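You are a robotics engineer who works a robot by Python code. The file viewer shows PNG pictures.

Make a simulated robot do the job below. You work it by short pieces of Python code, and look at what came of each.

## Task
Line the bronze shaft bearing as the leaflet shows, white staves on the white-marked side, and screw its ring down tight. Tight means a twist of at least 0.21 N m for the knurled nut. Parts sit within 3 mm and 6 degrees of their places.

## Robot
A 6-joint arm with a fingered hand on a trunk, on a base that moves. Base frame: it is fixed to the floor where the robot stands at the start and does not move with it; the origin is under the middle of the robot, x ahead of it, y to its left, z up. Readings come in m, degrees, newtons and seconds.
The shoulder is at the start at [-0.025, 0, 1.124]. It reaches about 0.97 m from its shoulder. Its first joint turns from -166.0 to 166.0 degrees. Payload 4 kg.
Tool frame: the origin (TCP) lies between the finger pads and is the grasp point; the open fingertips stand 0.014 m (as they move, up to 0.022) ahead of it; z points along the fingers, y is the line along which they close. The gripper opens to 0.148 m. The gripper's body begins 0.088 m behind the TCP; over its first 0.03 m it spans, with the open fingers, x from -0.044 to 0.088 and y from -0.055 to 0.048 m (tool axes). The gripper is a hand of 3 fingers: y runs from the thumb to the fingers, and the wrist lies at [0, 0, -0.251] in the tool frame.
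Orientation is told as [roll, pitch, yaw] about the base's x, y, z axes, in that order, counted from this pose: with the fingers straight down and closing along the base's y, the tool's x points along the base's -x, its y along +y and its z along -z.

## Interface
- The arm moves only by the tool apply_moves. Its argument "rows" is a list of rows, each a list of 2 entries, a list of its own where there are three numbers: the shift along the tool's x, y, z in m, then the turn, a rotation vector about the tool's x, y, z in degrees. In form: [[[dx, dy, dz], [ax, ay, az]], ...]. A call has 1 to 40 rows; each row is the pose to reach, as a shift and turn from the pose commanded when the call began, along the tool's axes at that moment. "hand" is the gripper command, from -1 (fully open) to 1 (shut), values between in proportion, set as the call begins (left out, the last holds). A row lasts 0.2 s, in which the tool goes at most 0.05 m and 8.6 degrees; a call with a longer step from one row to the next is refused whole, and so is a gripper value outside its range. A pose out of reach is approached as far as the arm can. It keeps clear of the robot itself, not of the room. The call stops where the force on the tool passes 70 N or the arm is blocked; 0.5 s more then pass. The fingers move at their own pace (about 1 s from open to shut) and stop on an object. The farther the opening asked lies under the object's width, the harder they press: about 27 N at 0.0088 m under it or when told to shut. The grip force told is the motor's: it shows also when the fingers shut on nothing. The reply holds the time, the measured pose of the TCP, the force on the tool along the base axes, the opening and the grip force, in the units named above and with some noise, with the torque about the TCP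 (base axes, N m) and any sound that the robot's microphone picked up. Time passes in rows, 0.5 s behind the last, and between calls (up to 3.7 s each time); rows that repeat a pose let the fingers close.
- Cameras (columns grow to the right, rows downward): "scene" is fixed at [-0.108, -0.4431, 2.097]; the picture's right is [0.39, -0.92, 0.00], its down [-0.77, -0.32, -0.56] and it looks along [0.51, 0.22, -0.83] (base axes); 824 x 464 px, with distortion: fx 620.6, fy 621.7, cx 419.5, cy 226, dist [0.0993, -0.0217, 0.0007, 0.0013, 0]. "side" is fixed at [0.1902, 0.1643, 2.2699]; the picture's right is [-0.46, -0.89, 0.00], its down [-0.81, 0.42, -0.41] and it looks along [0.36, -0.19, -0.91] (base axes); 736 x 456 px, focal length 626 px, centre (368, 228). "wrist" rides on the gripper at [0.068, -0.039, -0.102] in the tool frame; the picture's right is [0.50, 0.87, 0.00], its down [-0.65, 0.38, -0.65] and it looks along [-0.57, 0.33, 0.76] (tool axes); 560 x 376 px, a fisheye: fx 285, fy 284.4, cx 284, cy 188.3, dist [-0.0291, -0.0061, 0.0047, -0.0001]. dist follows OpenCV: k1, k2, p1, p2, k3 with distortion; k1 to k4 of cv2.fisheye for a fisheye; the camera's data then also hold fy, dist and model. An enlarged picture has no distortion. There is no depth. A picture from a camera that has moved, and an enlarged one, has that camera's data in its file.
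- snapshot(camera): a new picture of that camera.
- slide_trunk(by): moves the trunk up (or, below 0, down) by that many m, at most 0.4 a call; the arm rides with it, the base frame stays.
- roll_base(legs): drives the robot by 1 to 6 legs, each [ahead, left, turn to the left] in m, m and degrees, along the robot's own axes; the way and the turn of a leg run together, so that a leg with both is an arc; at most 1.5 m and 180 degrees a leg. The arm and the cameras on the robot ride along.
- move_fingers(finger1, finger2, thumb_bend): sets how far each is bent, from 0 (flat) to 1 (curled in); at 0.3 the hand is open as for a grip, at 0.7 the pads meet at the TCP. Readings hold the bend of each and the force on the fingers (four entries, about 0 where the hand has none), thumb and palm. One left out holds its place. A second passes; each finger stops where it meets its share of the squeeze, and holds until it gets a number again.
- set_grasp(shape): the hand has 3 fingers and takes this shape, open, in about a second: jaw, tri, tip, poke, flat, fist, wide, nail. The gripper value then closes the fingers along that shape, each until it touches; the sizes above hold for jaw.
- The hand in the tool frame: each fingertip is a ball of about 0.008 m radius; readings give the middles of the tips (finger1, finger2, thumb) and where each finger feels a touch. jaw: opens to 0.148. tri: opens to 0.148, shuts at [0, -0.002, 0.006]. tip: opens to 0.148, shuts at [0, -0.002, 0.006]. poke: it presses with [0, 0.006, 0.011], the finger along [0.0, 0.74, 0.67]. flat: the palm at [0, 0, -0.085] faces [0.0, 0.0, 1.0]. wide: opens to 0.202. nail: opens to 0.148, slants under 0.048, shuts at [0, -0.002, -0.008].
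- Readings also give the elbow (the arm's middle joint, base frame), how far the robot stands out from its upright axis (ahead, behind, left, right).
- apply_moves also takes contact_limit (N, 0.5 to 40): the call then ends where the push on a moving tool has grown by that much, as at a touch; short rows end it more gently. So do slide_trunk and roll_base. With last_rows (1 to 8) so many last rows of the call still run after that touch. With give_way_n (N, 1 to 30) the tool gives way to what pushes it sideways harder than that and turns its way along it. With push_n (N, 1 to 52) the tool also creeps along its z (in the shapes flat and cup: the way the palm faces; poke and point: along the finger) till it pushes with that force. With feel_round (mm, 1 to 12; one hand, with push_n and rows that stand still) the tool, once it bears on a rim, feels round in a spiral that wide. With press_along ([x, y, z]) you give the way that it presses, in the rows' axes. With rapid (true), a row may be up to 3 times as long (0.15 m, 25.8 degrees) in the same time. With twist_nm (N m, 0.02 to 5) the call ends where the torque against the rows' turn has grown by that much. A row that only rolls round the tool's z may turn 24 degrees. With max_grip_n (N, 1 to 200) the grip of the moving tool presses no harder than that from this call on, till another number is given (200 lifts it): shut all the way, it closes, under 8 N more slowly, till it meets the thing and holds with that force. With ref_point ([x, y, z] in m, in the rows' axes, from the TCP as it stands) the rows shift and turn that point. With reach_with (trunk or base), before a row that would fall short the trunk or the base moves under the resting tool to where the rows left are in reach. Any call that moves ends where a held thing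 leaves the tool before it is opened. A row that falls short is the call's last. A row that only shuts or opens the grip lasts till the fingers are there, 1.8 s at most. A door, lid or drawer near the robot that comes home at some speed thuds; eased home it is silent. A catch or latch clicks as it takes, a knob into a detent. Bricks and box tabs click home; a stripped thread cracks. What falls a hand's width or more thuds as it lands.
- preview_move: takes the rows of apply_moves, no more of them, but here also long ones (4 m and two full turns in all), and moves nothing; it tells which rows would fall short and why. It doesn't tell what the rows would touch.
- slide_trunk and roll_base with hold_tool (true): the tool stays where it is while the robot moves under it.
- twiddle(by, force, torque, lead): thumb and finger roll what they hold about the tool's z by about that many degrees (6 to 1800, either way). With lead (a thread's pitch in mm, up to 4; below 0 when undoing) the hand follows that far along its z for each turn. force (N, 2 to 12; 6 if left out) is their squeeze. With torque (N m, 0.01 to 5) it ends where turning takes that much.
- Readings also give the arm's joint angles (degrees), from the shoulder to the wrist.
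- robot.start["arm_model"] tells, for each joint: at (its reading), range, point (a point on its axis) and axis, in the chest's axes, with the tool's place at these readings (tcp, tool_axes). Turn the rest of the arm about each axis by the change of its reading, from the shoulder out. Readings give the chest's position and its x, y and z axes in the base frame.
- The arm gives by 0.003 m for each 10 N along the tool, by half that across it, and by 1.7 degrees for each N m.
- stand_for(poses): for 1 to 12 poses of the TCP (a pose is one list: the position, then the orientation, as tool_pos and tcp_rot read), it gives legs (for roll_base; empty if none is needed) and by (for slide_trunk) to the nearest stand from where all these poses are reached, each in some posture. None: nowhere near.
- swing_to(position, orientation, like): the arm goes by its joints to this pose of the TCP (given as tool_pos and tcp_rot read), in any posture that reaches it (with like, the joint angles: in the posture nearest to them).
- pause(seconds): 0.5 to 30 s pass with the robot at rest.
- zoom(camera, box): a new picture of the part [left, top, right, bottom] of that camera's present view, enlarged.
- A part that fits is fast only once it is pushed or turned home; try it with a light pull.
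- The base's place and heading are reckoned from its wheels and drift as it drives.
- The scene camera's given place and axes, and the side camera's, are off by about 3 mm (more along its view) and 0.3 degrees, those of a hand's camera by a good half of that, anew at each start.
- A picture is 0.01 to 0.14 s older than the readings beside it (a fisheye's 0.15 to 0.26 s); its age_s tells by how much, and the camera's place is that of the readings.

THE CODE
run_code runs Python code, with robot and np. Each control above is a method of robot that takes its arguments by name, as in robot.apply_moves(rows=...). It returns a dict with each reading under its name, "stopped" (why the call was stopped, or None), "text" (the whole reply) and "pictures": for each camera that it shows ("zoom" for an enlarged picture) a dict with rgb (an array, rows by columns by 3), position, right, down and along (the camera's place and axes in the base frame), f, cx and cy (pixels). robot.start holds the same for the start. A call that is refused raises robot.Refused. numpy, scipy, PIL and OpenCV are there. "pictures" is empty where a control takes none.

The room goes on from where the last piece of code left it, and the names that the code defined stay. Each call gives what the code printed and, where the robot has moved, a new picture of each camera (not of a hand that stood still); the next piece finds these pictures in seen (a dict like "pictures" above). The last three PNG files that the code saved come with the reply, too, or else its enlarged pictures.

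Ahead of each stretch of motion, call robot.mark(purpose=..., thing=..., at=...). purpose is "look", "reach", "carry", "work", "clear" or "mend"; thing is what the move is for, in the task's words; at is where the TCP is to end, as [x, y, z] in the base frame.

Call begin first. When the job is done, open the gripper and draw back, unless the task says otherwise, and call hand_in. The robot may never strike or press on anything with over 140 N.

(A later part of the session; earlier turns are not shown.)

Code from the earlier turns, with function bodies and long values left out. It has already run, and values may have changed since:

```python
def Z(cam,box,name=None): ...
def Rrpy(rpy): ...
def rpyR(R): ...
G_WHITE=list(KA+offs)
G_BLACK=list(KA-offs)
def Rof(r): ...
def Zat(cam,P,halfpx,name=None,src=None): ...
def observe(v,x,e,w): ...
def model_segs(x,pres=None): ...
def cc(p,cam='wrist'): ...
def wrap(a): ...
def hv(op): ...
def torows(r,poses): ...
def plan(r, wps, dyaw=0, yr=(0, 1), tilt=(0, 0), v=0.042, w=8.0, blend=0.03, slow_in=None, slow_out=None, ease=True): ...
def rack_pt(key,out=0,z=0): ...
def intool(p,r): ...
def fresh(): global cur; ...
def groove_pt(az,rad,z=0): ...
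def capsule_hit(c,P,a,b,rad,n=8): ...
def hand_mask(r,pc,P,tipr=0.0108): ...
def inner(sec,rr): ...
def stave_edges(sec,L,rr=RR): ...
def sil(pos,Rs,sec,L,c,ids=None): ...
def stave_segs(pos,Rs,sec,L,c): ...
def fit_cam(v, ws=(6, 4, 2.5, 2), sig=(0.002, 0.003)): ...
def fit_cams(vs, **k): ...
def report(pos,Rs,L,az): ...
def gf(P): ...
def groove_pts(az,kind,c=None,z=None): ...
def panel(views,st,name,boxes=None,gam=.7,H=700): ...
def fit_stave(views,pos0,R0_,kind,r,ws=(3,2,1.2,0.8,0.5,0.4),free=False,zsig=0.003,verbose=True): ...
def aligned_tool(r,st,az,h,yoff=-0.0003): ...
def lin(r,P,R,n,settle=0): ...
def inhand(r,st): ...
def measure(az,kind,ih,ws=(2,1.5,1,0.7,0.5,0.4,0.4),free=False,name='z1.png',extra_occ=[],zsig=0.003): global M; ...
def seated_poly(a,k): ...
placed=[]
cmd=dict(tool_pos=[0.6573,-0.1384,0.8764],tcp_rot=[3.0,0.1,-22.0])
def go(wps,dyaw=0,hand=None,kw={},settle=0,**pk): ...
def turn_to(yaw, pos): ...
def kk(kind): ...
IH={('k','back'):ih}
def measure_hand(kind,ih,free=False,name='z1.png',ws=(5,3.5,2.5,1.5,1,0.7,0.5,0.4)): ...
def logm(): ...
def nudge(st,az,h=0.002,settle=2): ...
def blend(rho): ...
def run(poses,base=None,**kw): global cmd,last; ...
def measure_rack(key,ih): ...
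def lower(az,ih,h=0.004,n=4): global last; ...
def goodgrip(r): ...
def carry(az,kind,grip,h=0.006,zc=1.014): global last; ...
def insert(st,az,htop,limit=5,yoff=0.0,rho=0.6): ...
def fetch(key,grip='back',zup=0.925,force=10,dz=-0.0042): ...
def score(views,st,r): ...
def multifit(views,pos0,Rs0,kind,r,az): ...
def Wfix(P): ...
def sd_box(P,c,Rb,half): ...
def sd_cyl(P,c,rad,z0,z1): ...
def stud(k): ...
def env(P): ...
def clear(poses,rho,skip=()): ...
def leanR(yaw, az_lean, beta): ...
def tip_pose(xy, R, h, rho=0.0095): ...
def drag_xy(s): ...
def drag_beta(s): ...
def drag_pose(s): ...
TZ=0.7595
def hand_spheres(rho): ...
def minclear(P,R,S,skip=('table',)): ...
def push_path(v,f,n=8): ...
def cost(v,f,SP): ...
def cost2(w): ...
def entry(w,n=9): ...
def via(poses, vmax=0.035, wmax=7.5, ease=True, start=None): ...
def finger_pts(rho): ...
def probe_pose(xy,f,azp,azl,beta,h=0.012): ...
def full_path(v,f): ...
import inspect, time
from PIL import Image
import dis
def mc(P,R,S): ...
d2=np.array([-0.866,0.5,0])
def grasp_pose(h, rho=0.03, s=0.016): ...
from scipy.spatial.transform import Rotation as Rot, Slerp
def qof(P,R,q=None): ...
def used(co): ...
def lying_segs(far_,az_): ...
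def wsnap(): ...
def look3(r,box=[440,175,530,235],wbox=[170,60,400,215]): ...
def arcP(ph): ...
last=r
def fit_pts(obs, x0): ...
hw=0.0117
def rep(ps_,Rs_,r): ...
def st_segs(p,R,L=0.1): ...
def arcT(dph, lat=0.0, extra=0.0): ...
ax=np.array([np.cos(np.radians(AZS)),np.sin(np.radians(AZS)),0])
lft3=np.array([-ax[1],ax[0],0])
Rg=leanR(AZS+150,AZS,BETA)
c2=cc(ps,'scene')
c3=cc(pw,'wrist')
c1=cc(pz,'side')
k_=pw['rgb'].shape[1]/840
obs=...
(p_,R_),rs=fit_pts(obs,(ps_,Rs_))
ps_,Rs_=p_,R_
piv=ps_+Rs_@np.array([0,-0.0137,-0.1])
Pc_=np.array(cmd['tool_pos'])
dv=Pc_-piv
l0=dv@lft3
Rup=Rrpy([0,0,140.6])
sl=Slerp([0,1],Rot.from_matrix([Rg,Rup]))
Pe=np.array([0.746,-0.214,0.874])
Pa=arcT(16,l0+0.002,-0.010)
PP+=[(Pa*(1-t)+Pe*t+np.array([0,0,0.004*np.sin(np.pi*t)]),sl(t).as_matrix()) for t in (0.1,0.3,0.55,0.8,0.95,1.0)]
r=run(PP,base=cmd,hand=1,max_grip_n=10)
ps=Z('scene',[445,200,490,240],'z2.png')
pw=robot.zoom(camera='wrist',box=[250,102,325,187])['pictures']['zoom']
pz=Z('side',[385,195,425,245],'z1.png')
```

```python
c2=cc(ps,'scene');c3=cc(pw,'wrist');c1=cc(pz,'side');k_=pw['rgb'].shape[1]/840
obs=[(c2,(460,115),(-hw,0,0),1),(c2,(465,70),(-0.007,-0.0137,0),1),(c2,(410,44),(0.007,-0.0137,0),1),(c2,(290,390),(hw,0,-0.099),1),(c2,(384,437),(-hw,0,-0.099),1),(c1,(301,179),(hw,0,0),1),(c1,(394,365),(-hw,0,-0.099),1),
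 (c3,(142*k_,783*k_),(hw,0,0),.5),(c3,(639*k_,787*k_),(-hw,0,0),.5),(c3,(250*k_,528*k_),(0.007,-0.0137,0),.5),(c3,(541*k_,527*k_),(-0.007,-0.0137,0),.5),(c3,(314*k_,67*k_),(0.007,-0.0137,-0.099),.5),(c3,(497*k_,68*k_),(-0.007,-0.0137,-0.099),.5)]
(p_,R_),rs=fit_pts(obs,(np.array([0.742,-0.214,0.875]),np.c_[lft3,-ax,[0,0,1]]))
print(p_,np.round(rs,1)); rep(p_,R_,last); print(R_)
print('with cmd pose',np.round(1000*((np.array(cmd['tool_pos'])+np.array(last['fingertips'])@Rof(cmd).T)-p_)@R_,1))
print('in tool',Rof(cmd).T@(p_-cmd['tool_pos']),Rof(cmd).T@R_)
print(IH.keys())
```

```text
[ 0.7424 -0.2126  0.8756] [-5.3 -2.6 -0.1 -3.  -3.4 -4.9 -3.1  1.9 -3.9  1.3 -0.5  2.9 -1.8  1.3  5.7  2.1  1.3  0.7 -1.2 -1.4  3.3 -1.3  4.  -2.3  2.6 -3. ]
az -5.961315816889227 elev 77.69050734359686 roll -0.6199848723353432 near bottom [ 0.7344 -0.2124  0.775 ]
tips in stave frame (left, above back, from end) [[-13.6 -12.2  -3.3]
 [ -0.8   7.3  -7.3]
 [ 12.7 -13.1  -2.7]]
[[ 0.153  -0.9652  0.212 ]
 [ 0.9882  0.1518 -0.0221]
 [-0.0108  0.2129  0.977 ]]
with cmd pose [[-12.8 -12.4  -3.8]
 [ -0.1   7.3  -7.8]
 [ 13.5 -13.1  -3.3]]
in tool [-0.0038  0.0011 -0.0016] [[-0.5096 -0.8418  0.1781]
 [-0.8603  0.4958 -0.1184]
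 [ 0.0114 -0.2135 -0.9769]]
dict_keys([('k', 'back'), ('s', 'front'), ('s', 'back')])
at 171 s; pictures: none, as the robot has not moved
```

```python
Rc_=Rof(cmd);Pc_=np.array(cmd['tool_pos'])
ih=(Rc_.T@(p_-Pc_),Rc_.T@R_)
a_=R_[:,2]; rv_=np.cross(a_,[0,0,1.]); ang=np.arcsin(np.linalg.norm(rv_))+np.radians(1.5)
Rcor=Rot.from_rotvec(rv_/np.linalg.norm(rv_)*ang).as_matrix(); Rn=Rcor@Rc_
bot=np.array([0.748,-0.214,TZ]); offb=Rn@(ih[0]+ih[1]@np.array([0,-0.007,-0.1]))
Pt=bot-offb; print(Pt,rpyR(Rn))
sl=Slerp([0,1],Rot.from_matrix([Rc_,Rn]))
PP=[(Pc_*(1-t)+(Pt+np.array([0,0,0.005]))*t,sl(t).as_matrix()) for t in (0.25,0.65,1.0)]
PD=[(Pt+np.array([0,0,z_]),Rn) for z_ in (0.002,0,-0.002,-0.004,-0.006,-0.008)]
print(clear(PP+PD,0.016))
r=run(PP+PD,base=cmd,contact_limit=14)
print(r['text'])
ps=Z('scene',[445,200,490,240],'z2.png')
pw=robot.zoom(camera='wrist',box=[245,102,330,202])['pictures']['zoom']; Image.fromarray(pw['rgb']).resize((840,840)).save('z3.png')
pz=Z('side',[385,195,425,245],'z1.png')
```

```text
[ 0.7423 -0.2142  0.8587] [ -7.768   11.4982 139.7753]
{'flange': (13.2, 8, 'link'), 'stud': (25.0, 8, 'link'), 'racked': (11.7, 8, 'link')}
off cmd [ 0.18 -0.06  2.34  0.11 -0.22 -0.13]
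time_s: 173.3
tool_pos: [0.7425, -0.2143, 0.853]
tcp_rot: [-8.0, 11.6, 139.6]
wrist_force: [1.0, 0.9, 7.5]
ft_torque: [0.03, -0.02, -0.03]
opening: 0.0184
grasp_force: 10.1
shape: jaw
bend: [0.67, 0.69, 0.65]
finger forces: [9.1, 5.1, 0.0, 0.0, 9.8, 0.0]
fingertips: [[0.0133, 0.0052, 0.0052], [-0.0112, 0.0057, 0.0045], [-0.0002, -0.0166, 0.0046]]
touch: [[0.0082, 0.0023, 0.0036], [-0.0063, 0.0017, 0.0047], [0.0007, -0.0118, 0.0048]]
joint angles: [12.4, 34.0, 0.0, 109.7, 13.2, 15.2, 104.8]
elbow: [0.4891, -0.1557, 1.3809]
joints allow a turn about the tool's z of: [70.0, -280.0]
trunk travel left (down, up): [-0.274, 0.043]
robot x, y, heading: [0.2405, -0.1037, -0.4]
stands out: [0.577, 0.279, 0.35, 0.26]
chest position: [0.1877, -0.1032, 1.1287]
chest axes: [[0.9911, -0.0062, -0.133], [0.0062, 1.0, -0.0001], [0.133, -0.0007, 0.9911]]
at 173 s; pictures: scene, wrist, side, z2.png, z3.png, z1.png
```

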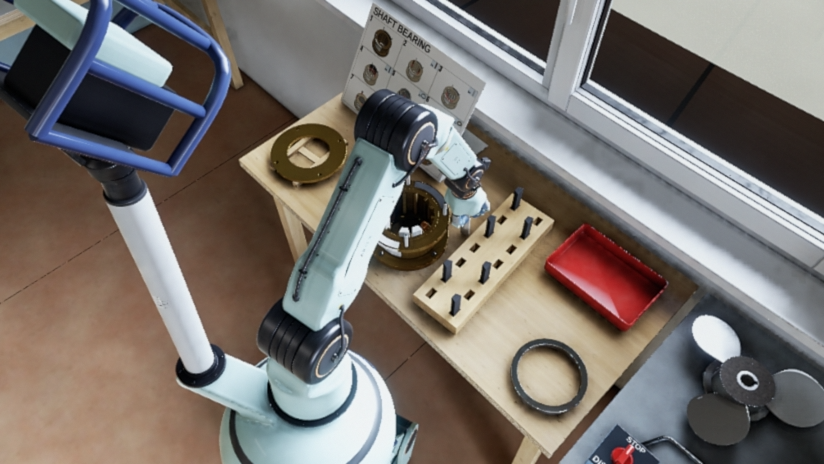

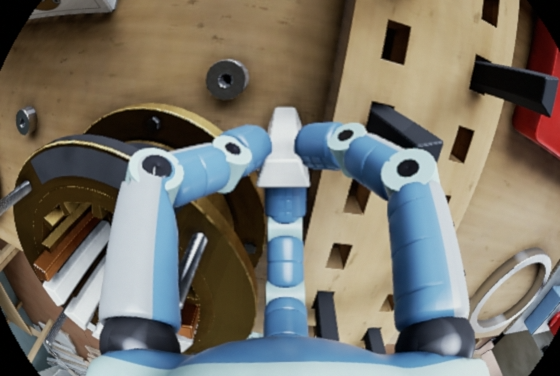

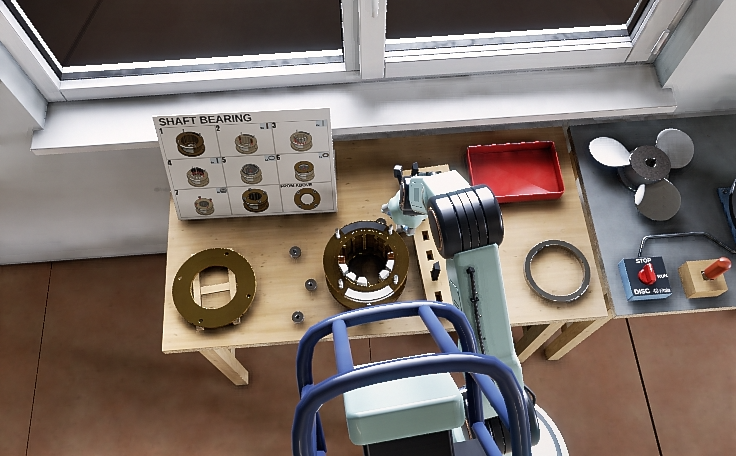

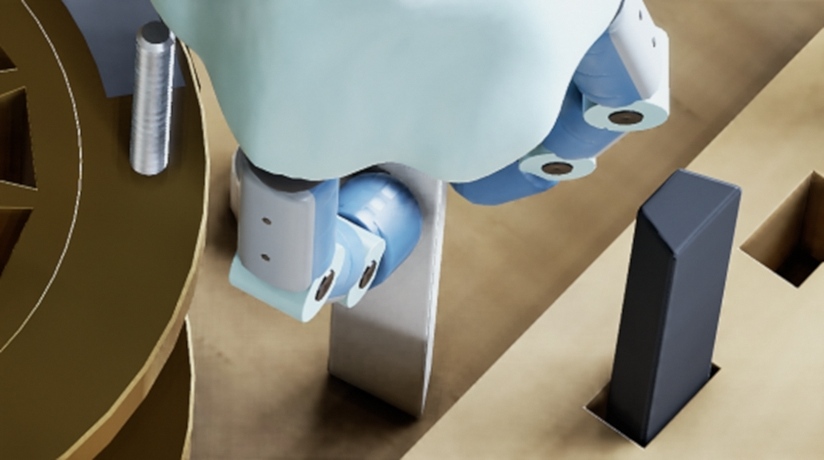

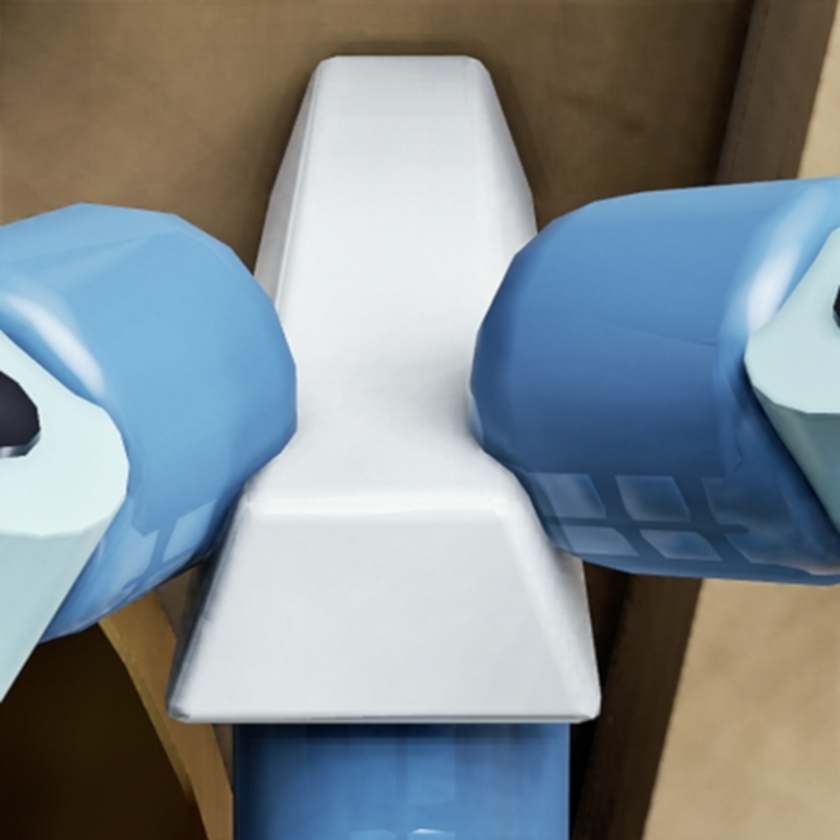

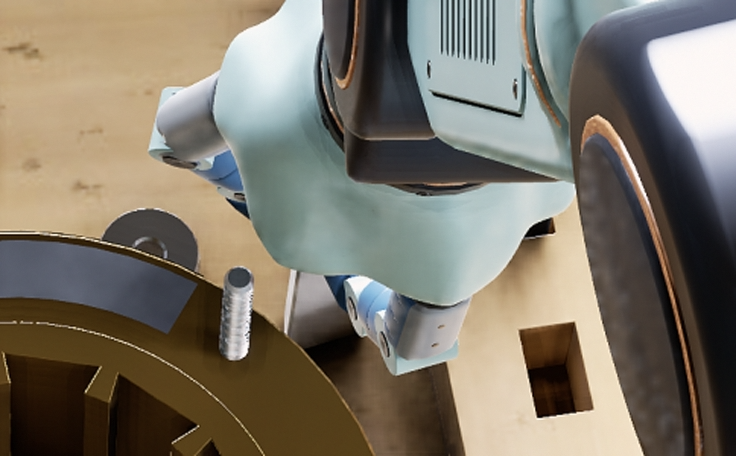

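```python
Rc_=Rof(cmd);Pc_=np.array(cmd['tool_pos'])
cl=-0.5*0.015*d2+np.array([0,0,0.005]); Cw=Pc_+Rc_@cl
sl=Slerp([0,1],Rot.from_matrix([Rc_,Rup]))
PP=[]
for t in (0.15,0.4,0.65,0.88,1.0):
    R=sl(t).as_matrix(); PP.append((Cw+np.array([0,0,-0.0025*t])+0.002*t*ax-R@cl,R))
r=run(PP,base=cmd)
print(r['text'])
ps=Z('scene',[445,200,490,240],'z2.png')
pw=robot.zoom(camera='wrist',box=[240,92,335,207])['pictures']['zoom']; Image.fromarray(pw['rgb']).resize((840,840)).save('z3.png')
pz=Z('side',[385,195,425,245],'z1.png')
```

```text
off cmd [ 0.68 -0.04  1.15  0.12 -0.49  0.2 ]
time_s: 174.7
tool_pos: [0.746, -0.2145, 0.8516]
tcp_rot: [-0.4, 0.3, 140.8]
wrist_force: [0.9, 0.1, 5.5]
ft_torque: [-0.02, -0.04, 0.0]
opening: 0.0183
grasp_force: 10.1
shape: jaw
bend: [0.68, 0.68, 0.65]
finger forces: [9.4, 5.3, 0.0, 0.0, 10.2, 0.0]
fingertips: [[0.0117, 0.0057, 0.0038], [-0.012, 0.0059, 0.0042], [0.0003, -0.0143, 0.0048]]
touch: [[0.0079, 0.0035, 0.0042], [-0.0068, 0.0038, 0.004], [0.0008, -0.0101, 0.0051]]
joint angles: [11.6, 39.2, 0.0, 96.0, 2.9, 37.0, 115.0]
elbow: [0.5116, -0.1589, 1.3535]
joints allow a turn about the tool's z of: [50.0, -280.0]
trunk travel left (down, up): [-0.274, 0.043]
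robot x, y, heading: [0.2405, -0.1037, -0.4]
stands out: [0.612, 0.279, 0.35, 0.26]
chest position: [0.1879, -0.1033, 1.1287]
chest axes: [[0.9911, -0.0062, -0.1332], [0.0062, 1.0, 0.0], [0.1332, -0.0008, 0.9911]]
at 175 s; pictures: scene, wrist, side, z2.png, z3.png, z1.png
```

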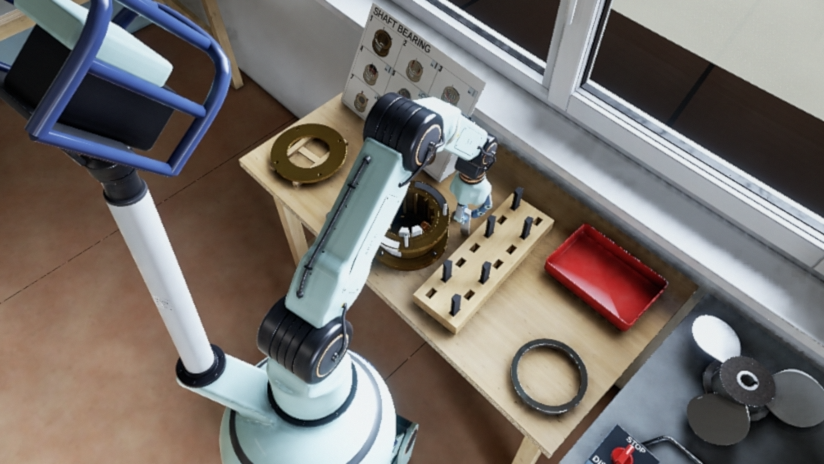

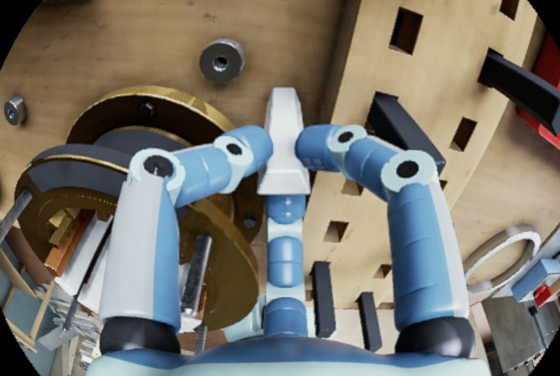

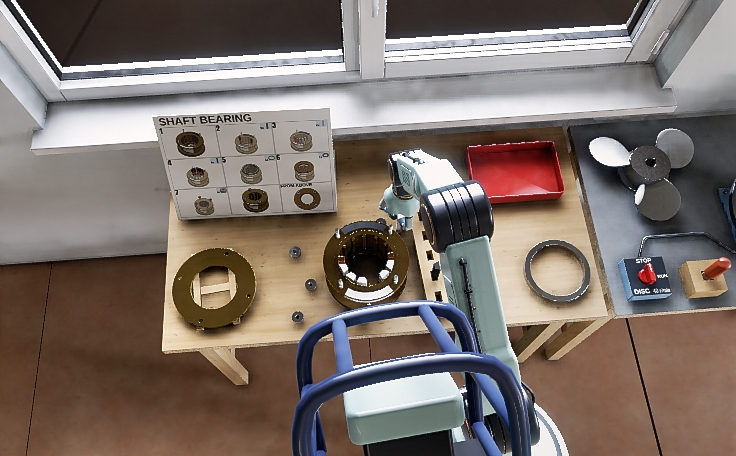

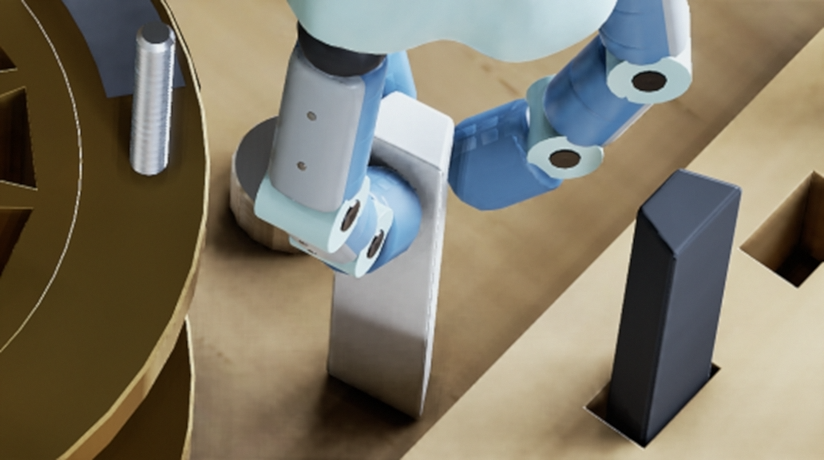

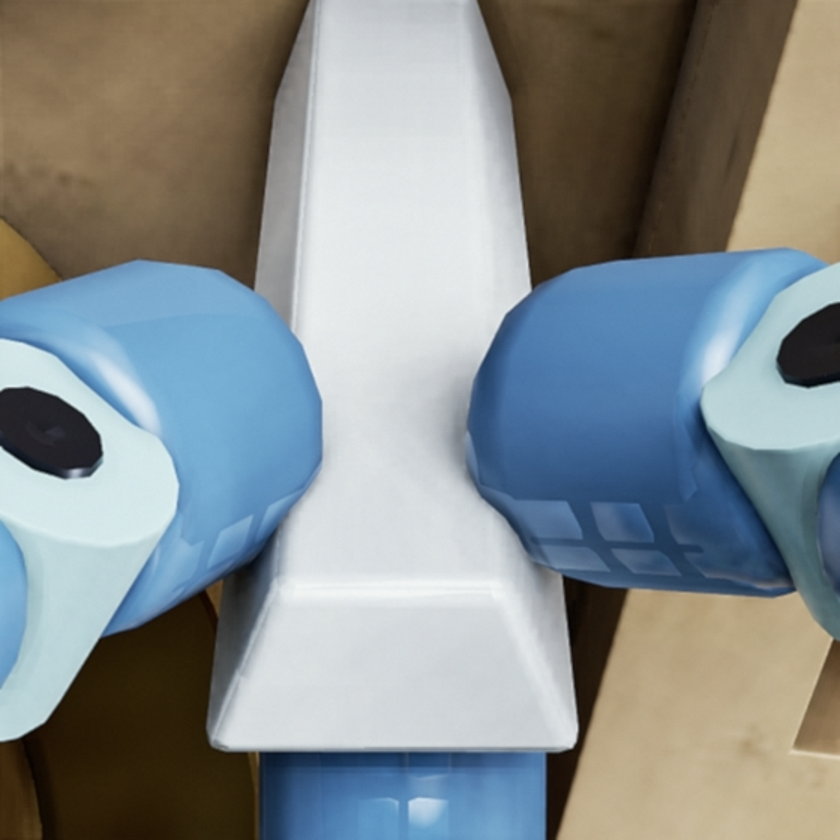

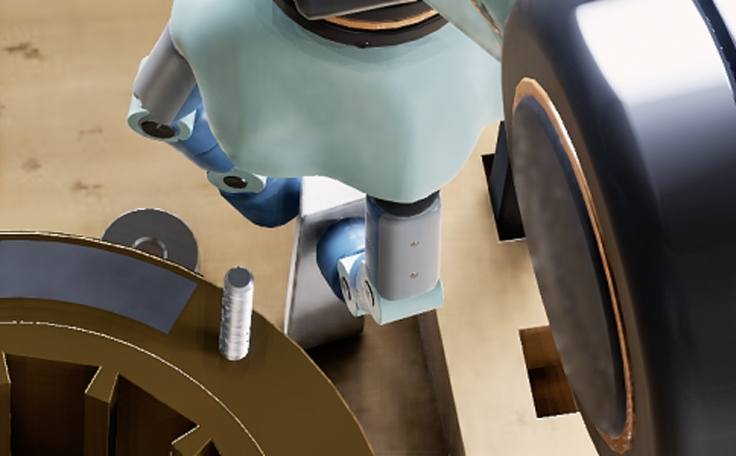

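```python
c2=cc(ps,'scene');c3=cc(pw,'wrist');c1=cc(pz,'side');k_=pw['rgb'].shape[1]/840
obs=[(c2,(444,168),(-hw,0,0),1),(c2,(453,118),(-0.007,-0.0137,0),1),(c2,(397,92),(0.007,-0.0137,0),1),(c2,(329,372),(hw,0,-0.099),1),(c2,(421,418),(-hw,0,-0.099),1),(c1,(300,216),(hw,0,0),1),
 (c3,(207*k_,749*k_),(hw,0,0),.5),(c3,(579*k_,748*k_),(-hw,0,0),.5),(c3,(276*k_,584*k_),(0.007,-0.0137,0),.5),(c3,(503*k_,586*k_),(-0.007,-0.0137,0),.5)]
(p_,R_),rs=fit_pts(obs,(np.array([0.742,-0.214,0.86]),np.c_[lft3,-ax,[0,0,1]]))
print(p_,np.round(rs,1)); rep(p_,R_,last)
ih=inhand(last,(p_,R_)) if False else (Rof(last).T@(p_-np.array(last['tool_pos'])),Rof(last).T@R_)
print(ih)
def src(fn):
    out=[]
    for i in dis.get_instructions(fn):
        if i.opname in('LOAD_GLOBAL','LOAD_FAST','LOAD_CONST','LOAD_ATTR','LOAD_METHOD','LOAD_DEREF'): out.append(str(i.argval))
        elif i.opname.startswith('STORE'): out.append('=>'+str(i.argval)+'\n')
        elif i.opname=='BINARY_OP': out.append(i.argrepr)
        elif i.opname in('CALL','CALL_FUNCTION','CALL_METHOD'): out.append('()')
        elif i.opname=='BINARY_SUBSCR': out.append('[]')
        elif i.opname=='COMPARE_OP': out.append(i.argrepr)
        elif i.opname=='KW_NAMES': out.append('kw'+str(fn.__code__.co_consts[i.arg]))
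        elif i.opname=='POP_TOP': out.append(';\n')
        elif i.opname=='UNARY_NEGATIVE': out.append('neg')
        elif 'JUMP' in i.opname: out.append('<'+i.opname[-8:]+'>')
    return ' '.join(out)
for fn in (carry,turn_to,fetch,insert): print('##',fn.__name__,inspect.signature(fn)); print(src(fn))
```

```text
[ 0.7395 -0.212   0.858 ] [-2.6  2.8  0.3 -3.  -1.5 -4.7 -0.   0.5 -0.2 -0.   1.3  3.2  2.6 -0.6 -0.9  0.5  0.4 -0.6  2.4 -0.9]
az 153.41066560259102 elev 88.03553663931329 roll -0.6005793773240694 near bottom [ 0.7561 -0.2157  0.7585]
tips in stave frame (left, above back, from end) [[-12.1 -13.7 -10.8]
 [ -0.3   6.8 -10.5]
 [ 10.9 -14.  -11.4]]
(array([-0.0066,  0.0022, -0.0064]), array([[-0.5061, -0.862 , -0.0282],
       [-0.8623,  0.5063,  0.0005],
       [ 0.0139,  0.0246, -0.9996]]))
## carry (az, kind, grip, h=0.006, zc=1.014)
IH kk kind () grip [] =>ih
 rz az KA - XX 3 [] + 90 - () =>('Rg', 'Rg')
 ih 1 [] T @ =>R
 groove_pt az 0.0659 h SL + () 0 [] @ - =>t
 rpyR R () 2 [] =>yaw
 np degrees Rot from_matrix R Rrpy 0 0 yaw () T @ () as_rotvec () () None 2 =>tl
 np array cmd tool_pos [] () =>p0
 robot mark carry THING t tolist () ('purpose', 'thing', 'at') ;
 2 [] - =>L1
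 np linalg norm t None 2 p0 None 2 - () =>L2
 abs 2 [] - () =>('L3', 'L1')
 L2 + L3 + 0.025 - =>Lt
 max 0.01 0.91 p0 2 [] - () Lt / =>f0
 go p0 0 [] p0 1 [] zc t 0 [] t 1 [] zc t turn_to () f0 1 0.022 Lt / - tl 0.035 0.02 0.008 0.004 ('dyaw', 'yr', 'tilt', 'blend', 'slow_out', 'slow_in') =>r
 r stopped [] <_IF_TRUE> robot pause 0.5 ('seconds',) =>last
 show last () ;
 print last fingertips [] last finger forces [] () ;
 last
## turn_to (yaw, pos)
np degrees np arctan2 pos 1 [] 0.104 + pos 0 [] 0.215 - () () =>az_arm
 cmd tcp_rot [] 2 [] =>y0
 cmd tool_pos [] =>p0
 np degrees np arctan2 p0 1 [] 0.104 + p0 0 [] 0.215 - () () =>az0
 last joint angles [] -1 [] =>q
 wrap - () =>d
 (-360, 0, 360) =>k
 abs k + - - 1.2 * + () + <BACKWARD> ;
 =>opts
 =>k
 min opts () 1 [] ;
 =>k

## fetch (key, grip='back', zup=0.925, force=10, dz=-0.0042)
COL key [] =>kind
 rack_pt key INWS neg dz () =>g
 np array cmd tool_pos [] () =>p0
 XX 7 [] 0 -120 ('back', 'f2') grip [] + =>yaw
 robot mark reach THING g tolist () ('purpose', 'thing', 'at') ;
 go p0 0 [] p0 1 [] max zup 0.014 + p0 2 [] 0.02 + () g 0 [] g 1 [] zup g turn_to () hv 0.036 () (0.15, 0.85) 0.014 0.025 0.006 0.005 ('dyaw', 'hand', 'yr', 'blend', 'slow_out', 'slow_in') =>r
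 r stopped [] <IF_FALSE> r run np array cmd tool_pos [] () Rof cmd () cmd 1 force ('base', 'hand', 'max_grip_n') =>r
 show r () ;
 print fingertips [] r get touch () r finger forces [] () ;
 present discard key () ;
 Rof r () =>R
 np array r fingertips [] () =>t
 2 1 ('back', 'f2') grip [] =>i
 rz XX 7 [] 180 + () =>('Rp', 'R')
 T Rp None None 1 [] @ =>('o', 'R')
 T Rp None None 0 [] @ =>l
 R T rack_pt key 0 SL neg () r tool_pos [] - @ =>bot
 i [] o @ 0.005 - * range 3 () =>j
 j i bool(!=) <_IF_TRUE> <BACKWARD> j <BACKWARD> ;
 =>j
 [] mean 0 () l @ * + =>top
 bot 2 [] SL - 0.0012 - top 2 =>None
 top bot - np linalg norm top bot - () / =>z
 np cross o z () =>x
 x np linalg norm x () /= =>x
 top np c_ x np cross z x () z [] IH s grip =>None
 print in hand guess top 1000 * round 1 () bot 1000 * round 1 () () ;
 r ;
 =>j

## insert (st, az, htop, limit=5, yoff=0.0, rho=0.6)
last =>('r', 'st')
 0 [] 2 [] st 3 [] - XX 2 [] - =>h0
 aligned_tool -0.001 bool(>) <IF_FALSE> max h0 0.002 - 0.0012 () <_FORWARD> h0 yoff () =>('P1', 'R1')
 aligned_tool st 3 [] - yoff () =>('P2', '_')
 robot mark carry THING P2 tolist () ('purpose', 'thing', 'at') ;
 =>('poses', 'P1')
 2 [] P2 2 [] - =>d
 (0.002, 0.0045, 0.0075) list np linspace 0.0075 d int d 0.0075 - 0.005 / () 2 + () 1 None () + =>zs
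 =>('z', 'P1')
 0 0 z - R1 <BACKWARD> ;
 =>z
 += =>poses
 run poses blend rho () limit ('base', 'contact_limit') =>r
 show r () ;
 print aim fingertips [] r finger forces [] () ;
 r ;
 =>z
at 175 s; pictures: none, as the robot has not moved
```

```python
IH['s','f2']=(np.array([-0.0058,0.0028,-0.0064]),np.array([[-0.5,-0.866,0],[-0.866,0.5,0],[0,0,-1.]]))
THING='white stave'
az=G_WHITE[3]; print(az,placed)
r=carry(az,'w','f2')
st=measure(az,'w',IH['s','f2'],ws=(4,3,2,1.2,1.2,1,0.7,0.5,0.4))
```

```text
170.58999999999997 [(-112.75, 'k'), (67.25, 'k'), (np.float64(223.95000000000002), 'w'), (np.float64(197.27), 'w'), (np.float64(143.91), 'w'), (np.float64(117.23), 'w'), (np.float64(90.55), 'w')]
off cmd [-0.33 -0.17 -1.4  -0.    0.   -0.09]
{'stopped': None, 'time_s': 178.4, 'tool_pos': [0.6222, -0.0724, 0.9573], 'tcp_rot': [0.0, 0.0, 140.7], 'wrist_force': [0.0, 0.5, 0.0], 'ft_torque': [0.04, 0.0, 0.01], 'opening': 0.018, 'grasp_force': 7.2, 'joint angles': [-5.1, 12.9, 0.0, 122.5, -1.2, 37.0, 134.9]}
[[0.0115, 0.0065, 0.0056], [-0.0116, 0.0065, 0.0048], [-0.0003, -0.0157, 0.0047]] [5.6, 3.8, 0.1, 0.1, 5.8, 0.0]
cam wrist 32 0.09 [0.13 0.06 0.16] [-0.008  0.01  -0.009]
cam scene 63 0.12 [-0.03  0.04 -0.05] [0.004 0.002 0.017]
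cam side 23 0.12 [0.04 0.07 0.01] [-0.015  0.007 -0.003]
stave fit [(64, 0.08), (36, 0.03), (101, 0.11), (33, 0.1)] [-0.    0.02  0.09  0.04]
top in groove frame [  1.44   2.03 105.38] bottom [1.99 2.73 5.38] rot [ 0.41 -0.31 -1.56]
at 178 s; pictures: scene, wrist, side, z1.png
```

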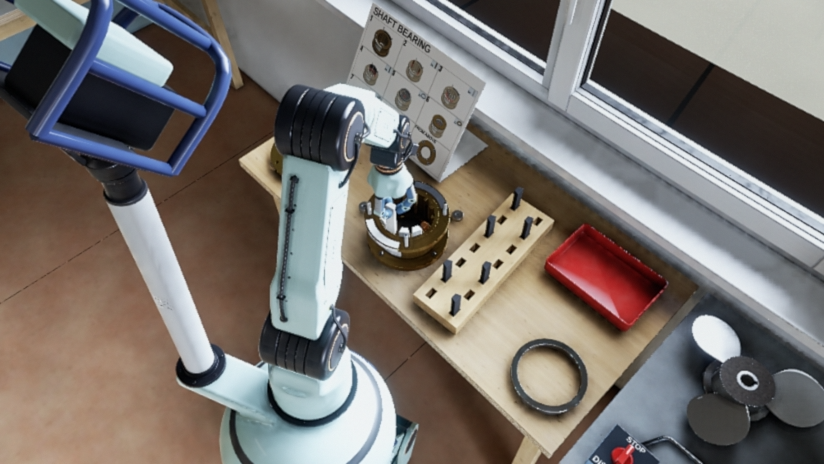

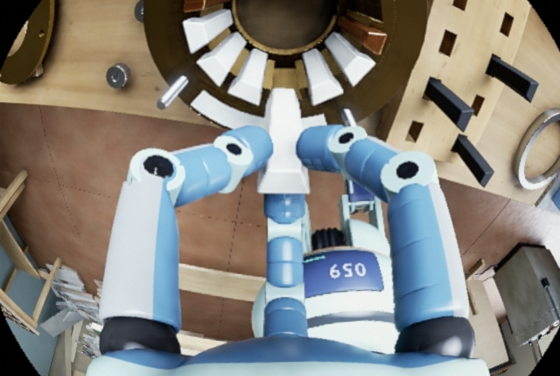

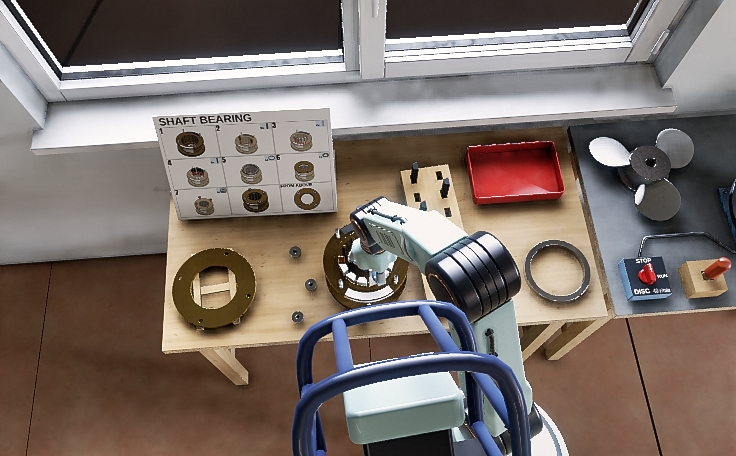

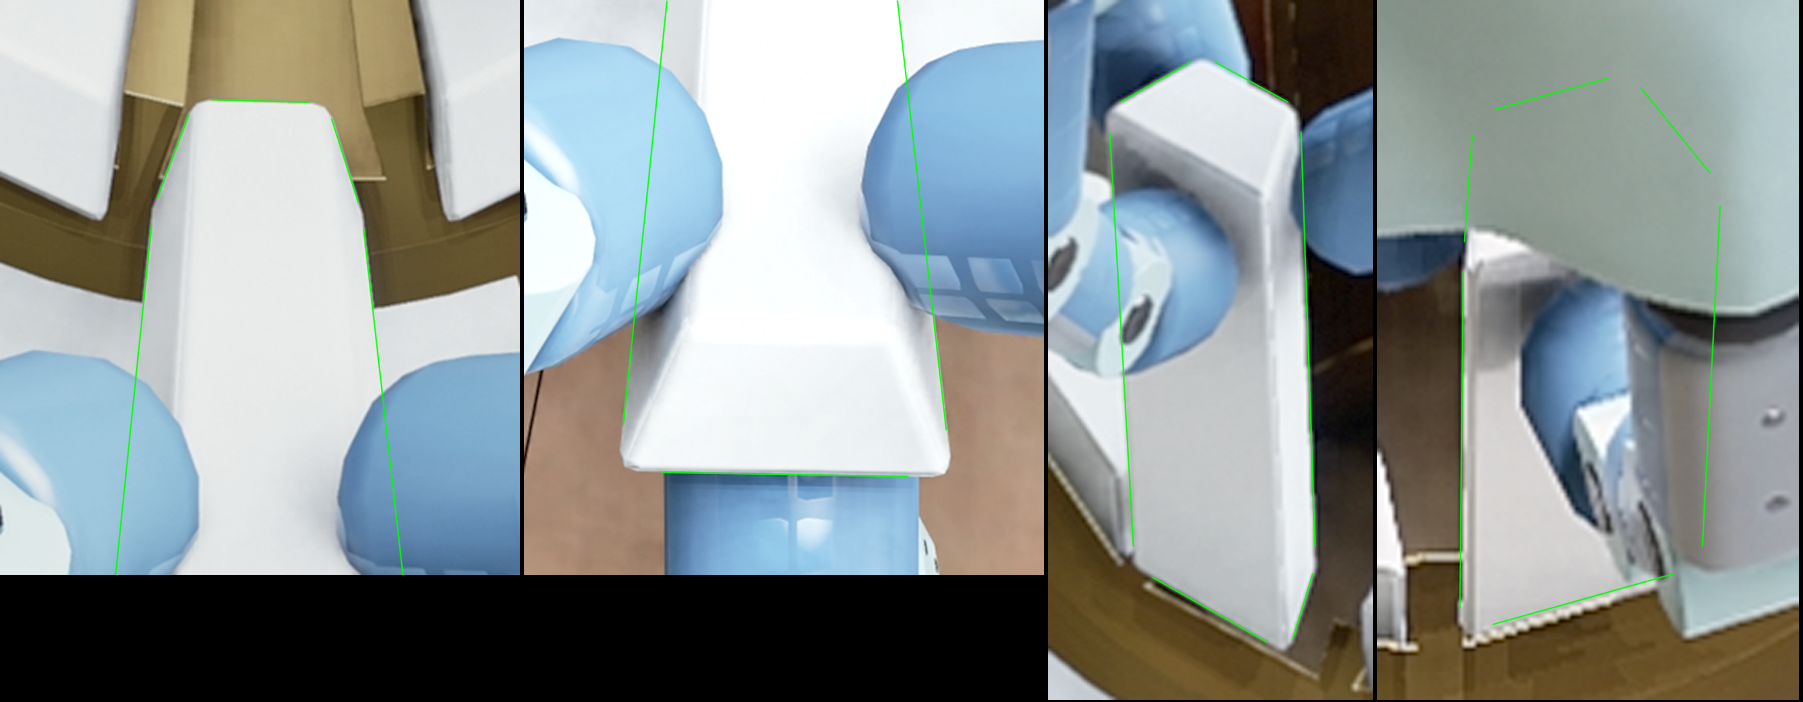

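```python
r=insert(st,az,0.041)
def chk(az,name='z2.png'):
    Zat('scene',groove_pt(az,0.06,0.01),30,name)
chk(az)
```

```text
off cmd [ 0.51 -0.35 -0.68 -0.18  0.14 -0.  ]
{'stopped': None, 'time_s': 181.9, 'tool_pos': [0.6246, -0.0743, 0.8929], 'tcp_rot': [0.3, 0.5, 142.3], 'wrist_force': [0.3, 1.6, -0.2], 'ft_torque': [-0.02, 0.01, -0.02], 'opening': 0.0176, 'grasp_force': 7.3, 'joint angles': [-5.0, 21.4, 0.0, 123.9, -2.6, 27.0, 134.6]}
aim [ 0.6241 -0.074   0.893 ] [[0.0131, 0.0068, 0.0045], [-0.0118, 0.0067, 0.0051], [0.0009, -0.0145, 0.0048]] [5.0, 3.7, 0.0, 0.0, 5.5, 0.0]
at 182 s; pictures: scene, wrist, side, z2.png
```

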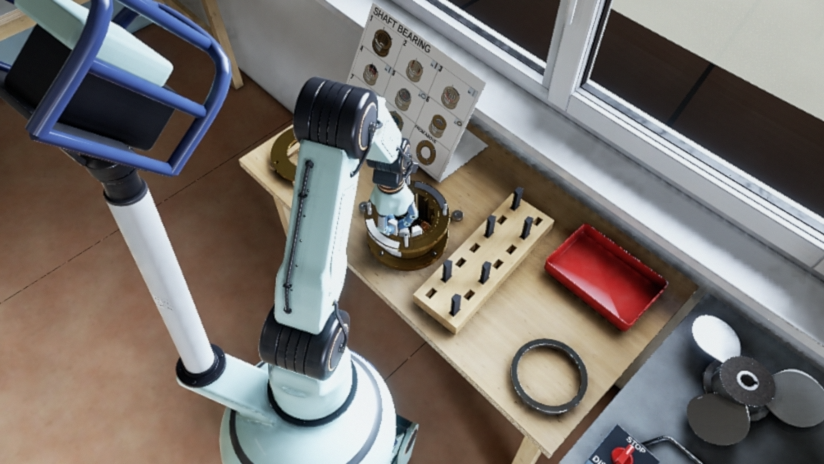

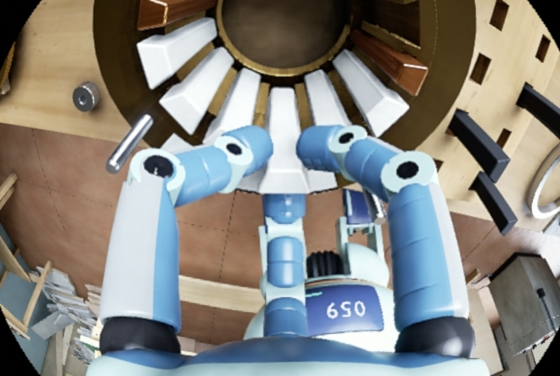

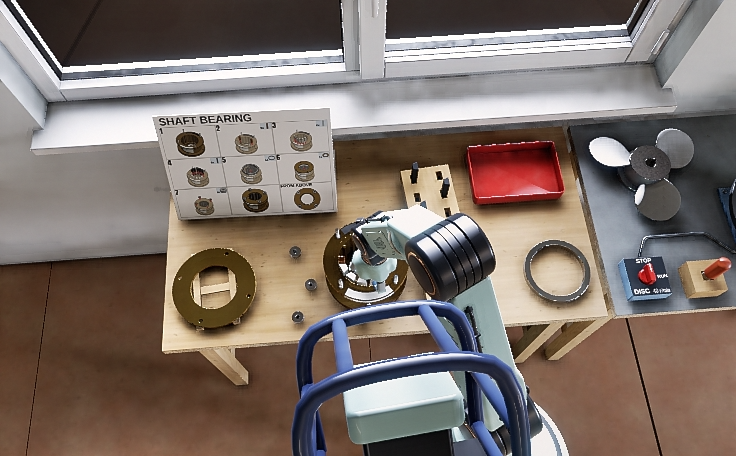

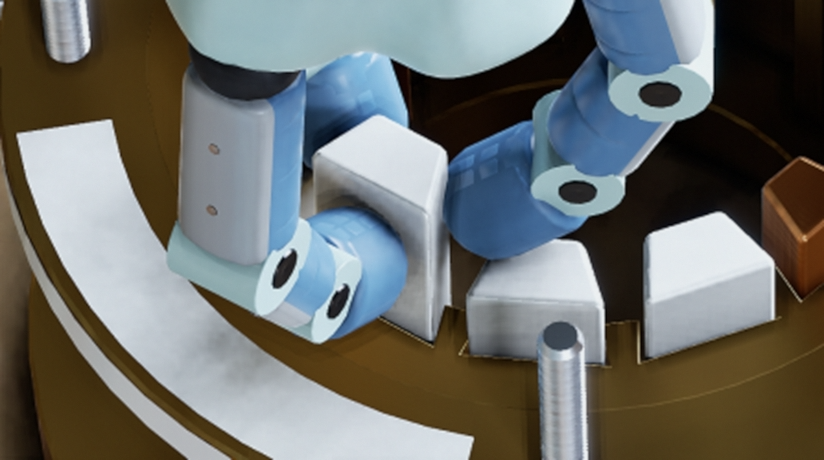

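```python
placed.append((az,'w'))
THING='black stave'
r=fetch((0,4),grip='f2')
print(goodgrip(r))
chk(G_WHITE[3],'z2.png')
pw=robot.zoom(camera='wrist',box=[215,70,355,225])['pictures']['zoom']; Image.fromarray(pw['rgb']).save('z3.png')
```

```text
off cmd [-0.79  1.83 -1.7   0.08  0.21  0.07]
off cmd [-0.67  1.56 -1.35  0.07  0.18  0.06]
{'stopped': None, 'time_s': 187.8, 'tool_pos': [0.7432, -0.2732, 0.8604], 'tcp_rot': [-0.2, -0.1, -138.2], 'wrist_force': [0.0, 0.8, 0.1], 'ft_torque': [0.02, -0.02, 0.02], 'opening': 0.0162, 'grasp_force': 9.7, 'joint angles': [17.6, 39.9, 0.0, 92.4, 3.5, 40.6, 27.6]}
[ 0.744 -0.275  0.862] [[0.0136, 0.0073, 0.0042], [-0.0103, 0.0062, 0.0048], [-0.0007, -0.015, 0.0053]] [[0.0091, 0.0038, 0.0048], [-0.0062, 0.0023, 0.005], [0.0006, -0.0095, 0.0047]] [8.3, 8.1, 0.0, 0.0, 7.8, 0.1]
in hand guess [-6.2  3.4 -7. ] [-6.5  5.7 94.2]
True
at 188 s; pictures: scene, wrist, side, z2.png, z3.png
```

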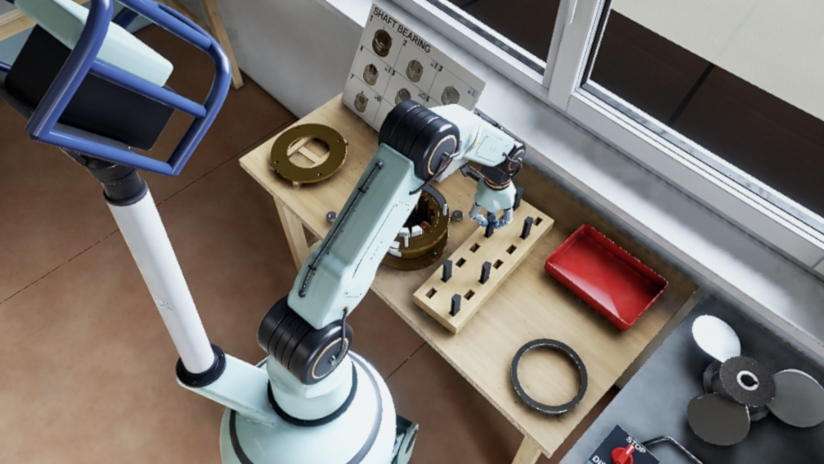

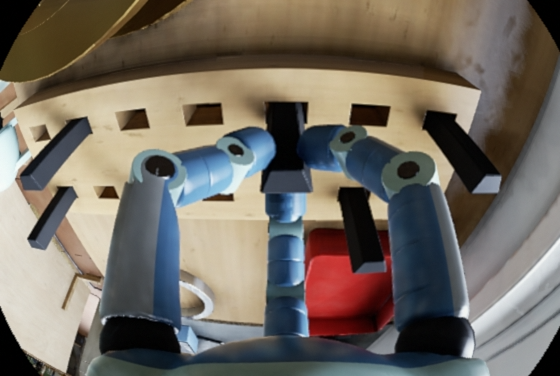

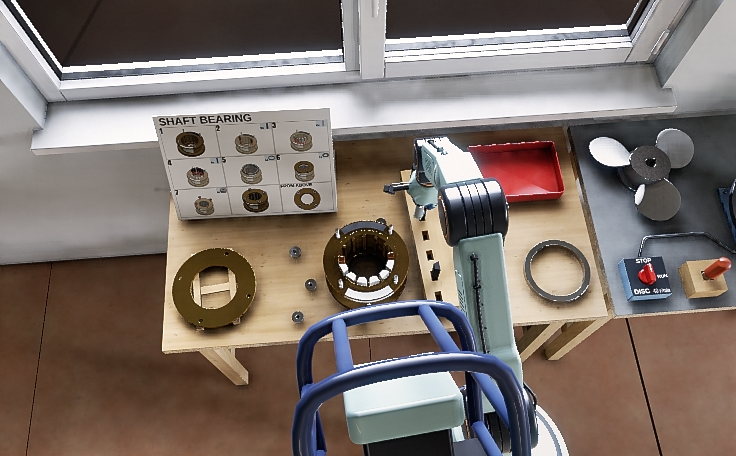

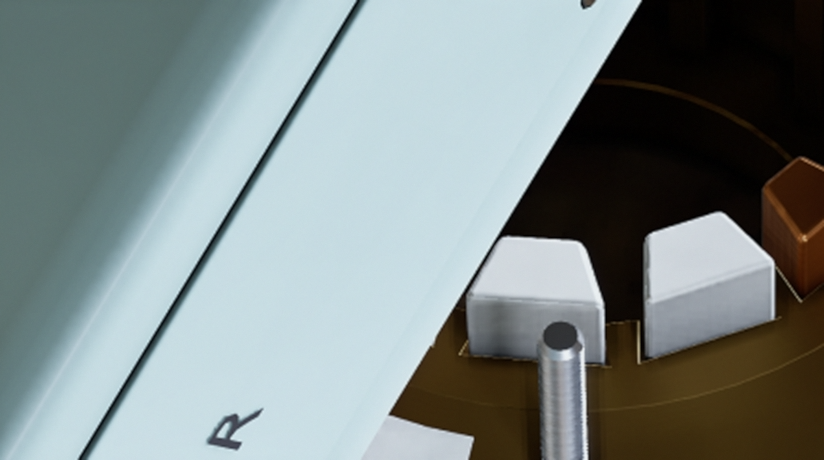

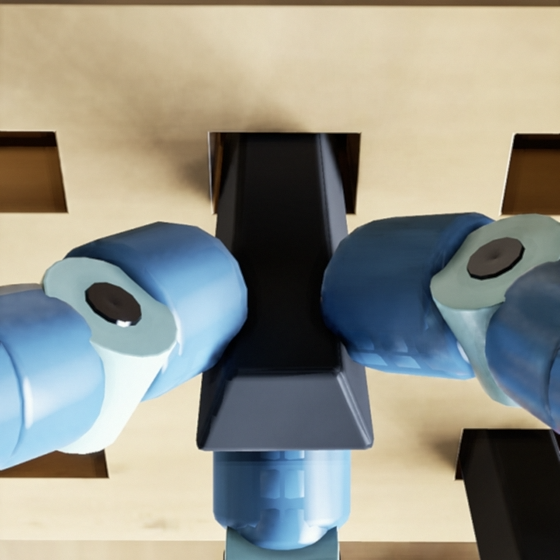

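```python
Zat('side',groove_pt(170,0.05,0.01),32,'z2.png')
az=G_BLACK[2]
r=carry(az,'b','f2')
st=measure(az,'b',IH['s','f2'],ws=(4,3,2,1.2,1.2,1,0.7,0.5,0.4))
```

```text
off cmd [-0.14  1.28 -1.59 -0.04 -0.24 -0.06]
{'stopped': None, 'time_s': 192.8, 'tool_pos': [0.739, -0.0899, 0.9562], 'tcp_rot': [-1.2, 0.0, -39.3], 'wrist_force': [0.0, -0.1, -1.4], 'ft_torque': [0.0, 0.01, 0.02], 'opening': 0.0161, 'grasp_force': 9.8, 'joint angles': [-2.4, 26.9, 0.0, 97.6, -1.6, 48.7, -47.7]}
[[0.0136, 0.0073, 0.0042], [-0.0103, 0.0062, 0.0048], [-0.0007, -0.015, 0.0053]] [8.5, 7.5, 0.1, 0.0, 8.8, 0.1]
cam wrist 146 0.2 [ 0.13 -1.52  0.63] [ 0.018  0.007 -0.02 ]
cam scene 83 0.14 [-0.04 -0.02  0.05] [-0.002  0.001 -0.003]
cam side 30 0.05 [-0.05 -0.03 -0.  ] [ 0.005 -0.008  0.003]
stave fit [(64, 0.06), (35, 0.04), (102, 0.19), (31, 0.2)] [ 0.08  0.08 -0.05 -0.04]
top in groove frame [ -1.46   0.29 105.01] bottom [-1.15 -0.76  5.01] rot [-0.61 -0.18 -0.03]
at 193 s; pictures: scene, wrist, side, z2.png, z1.png
```

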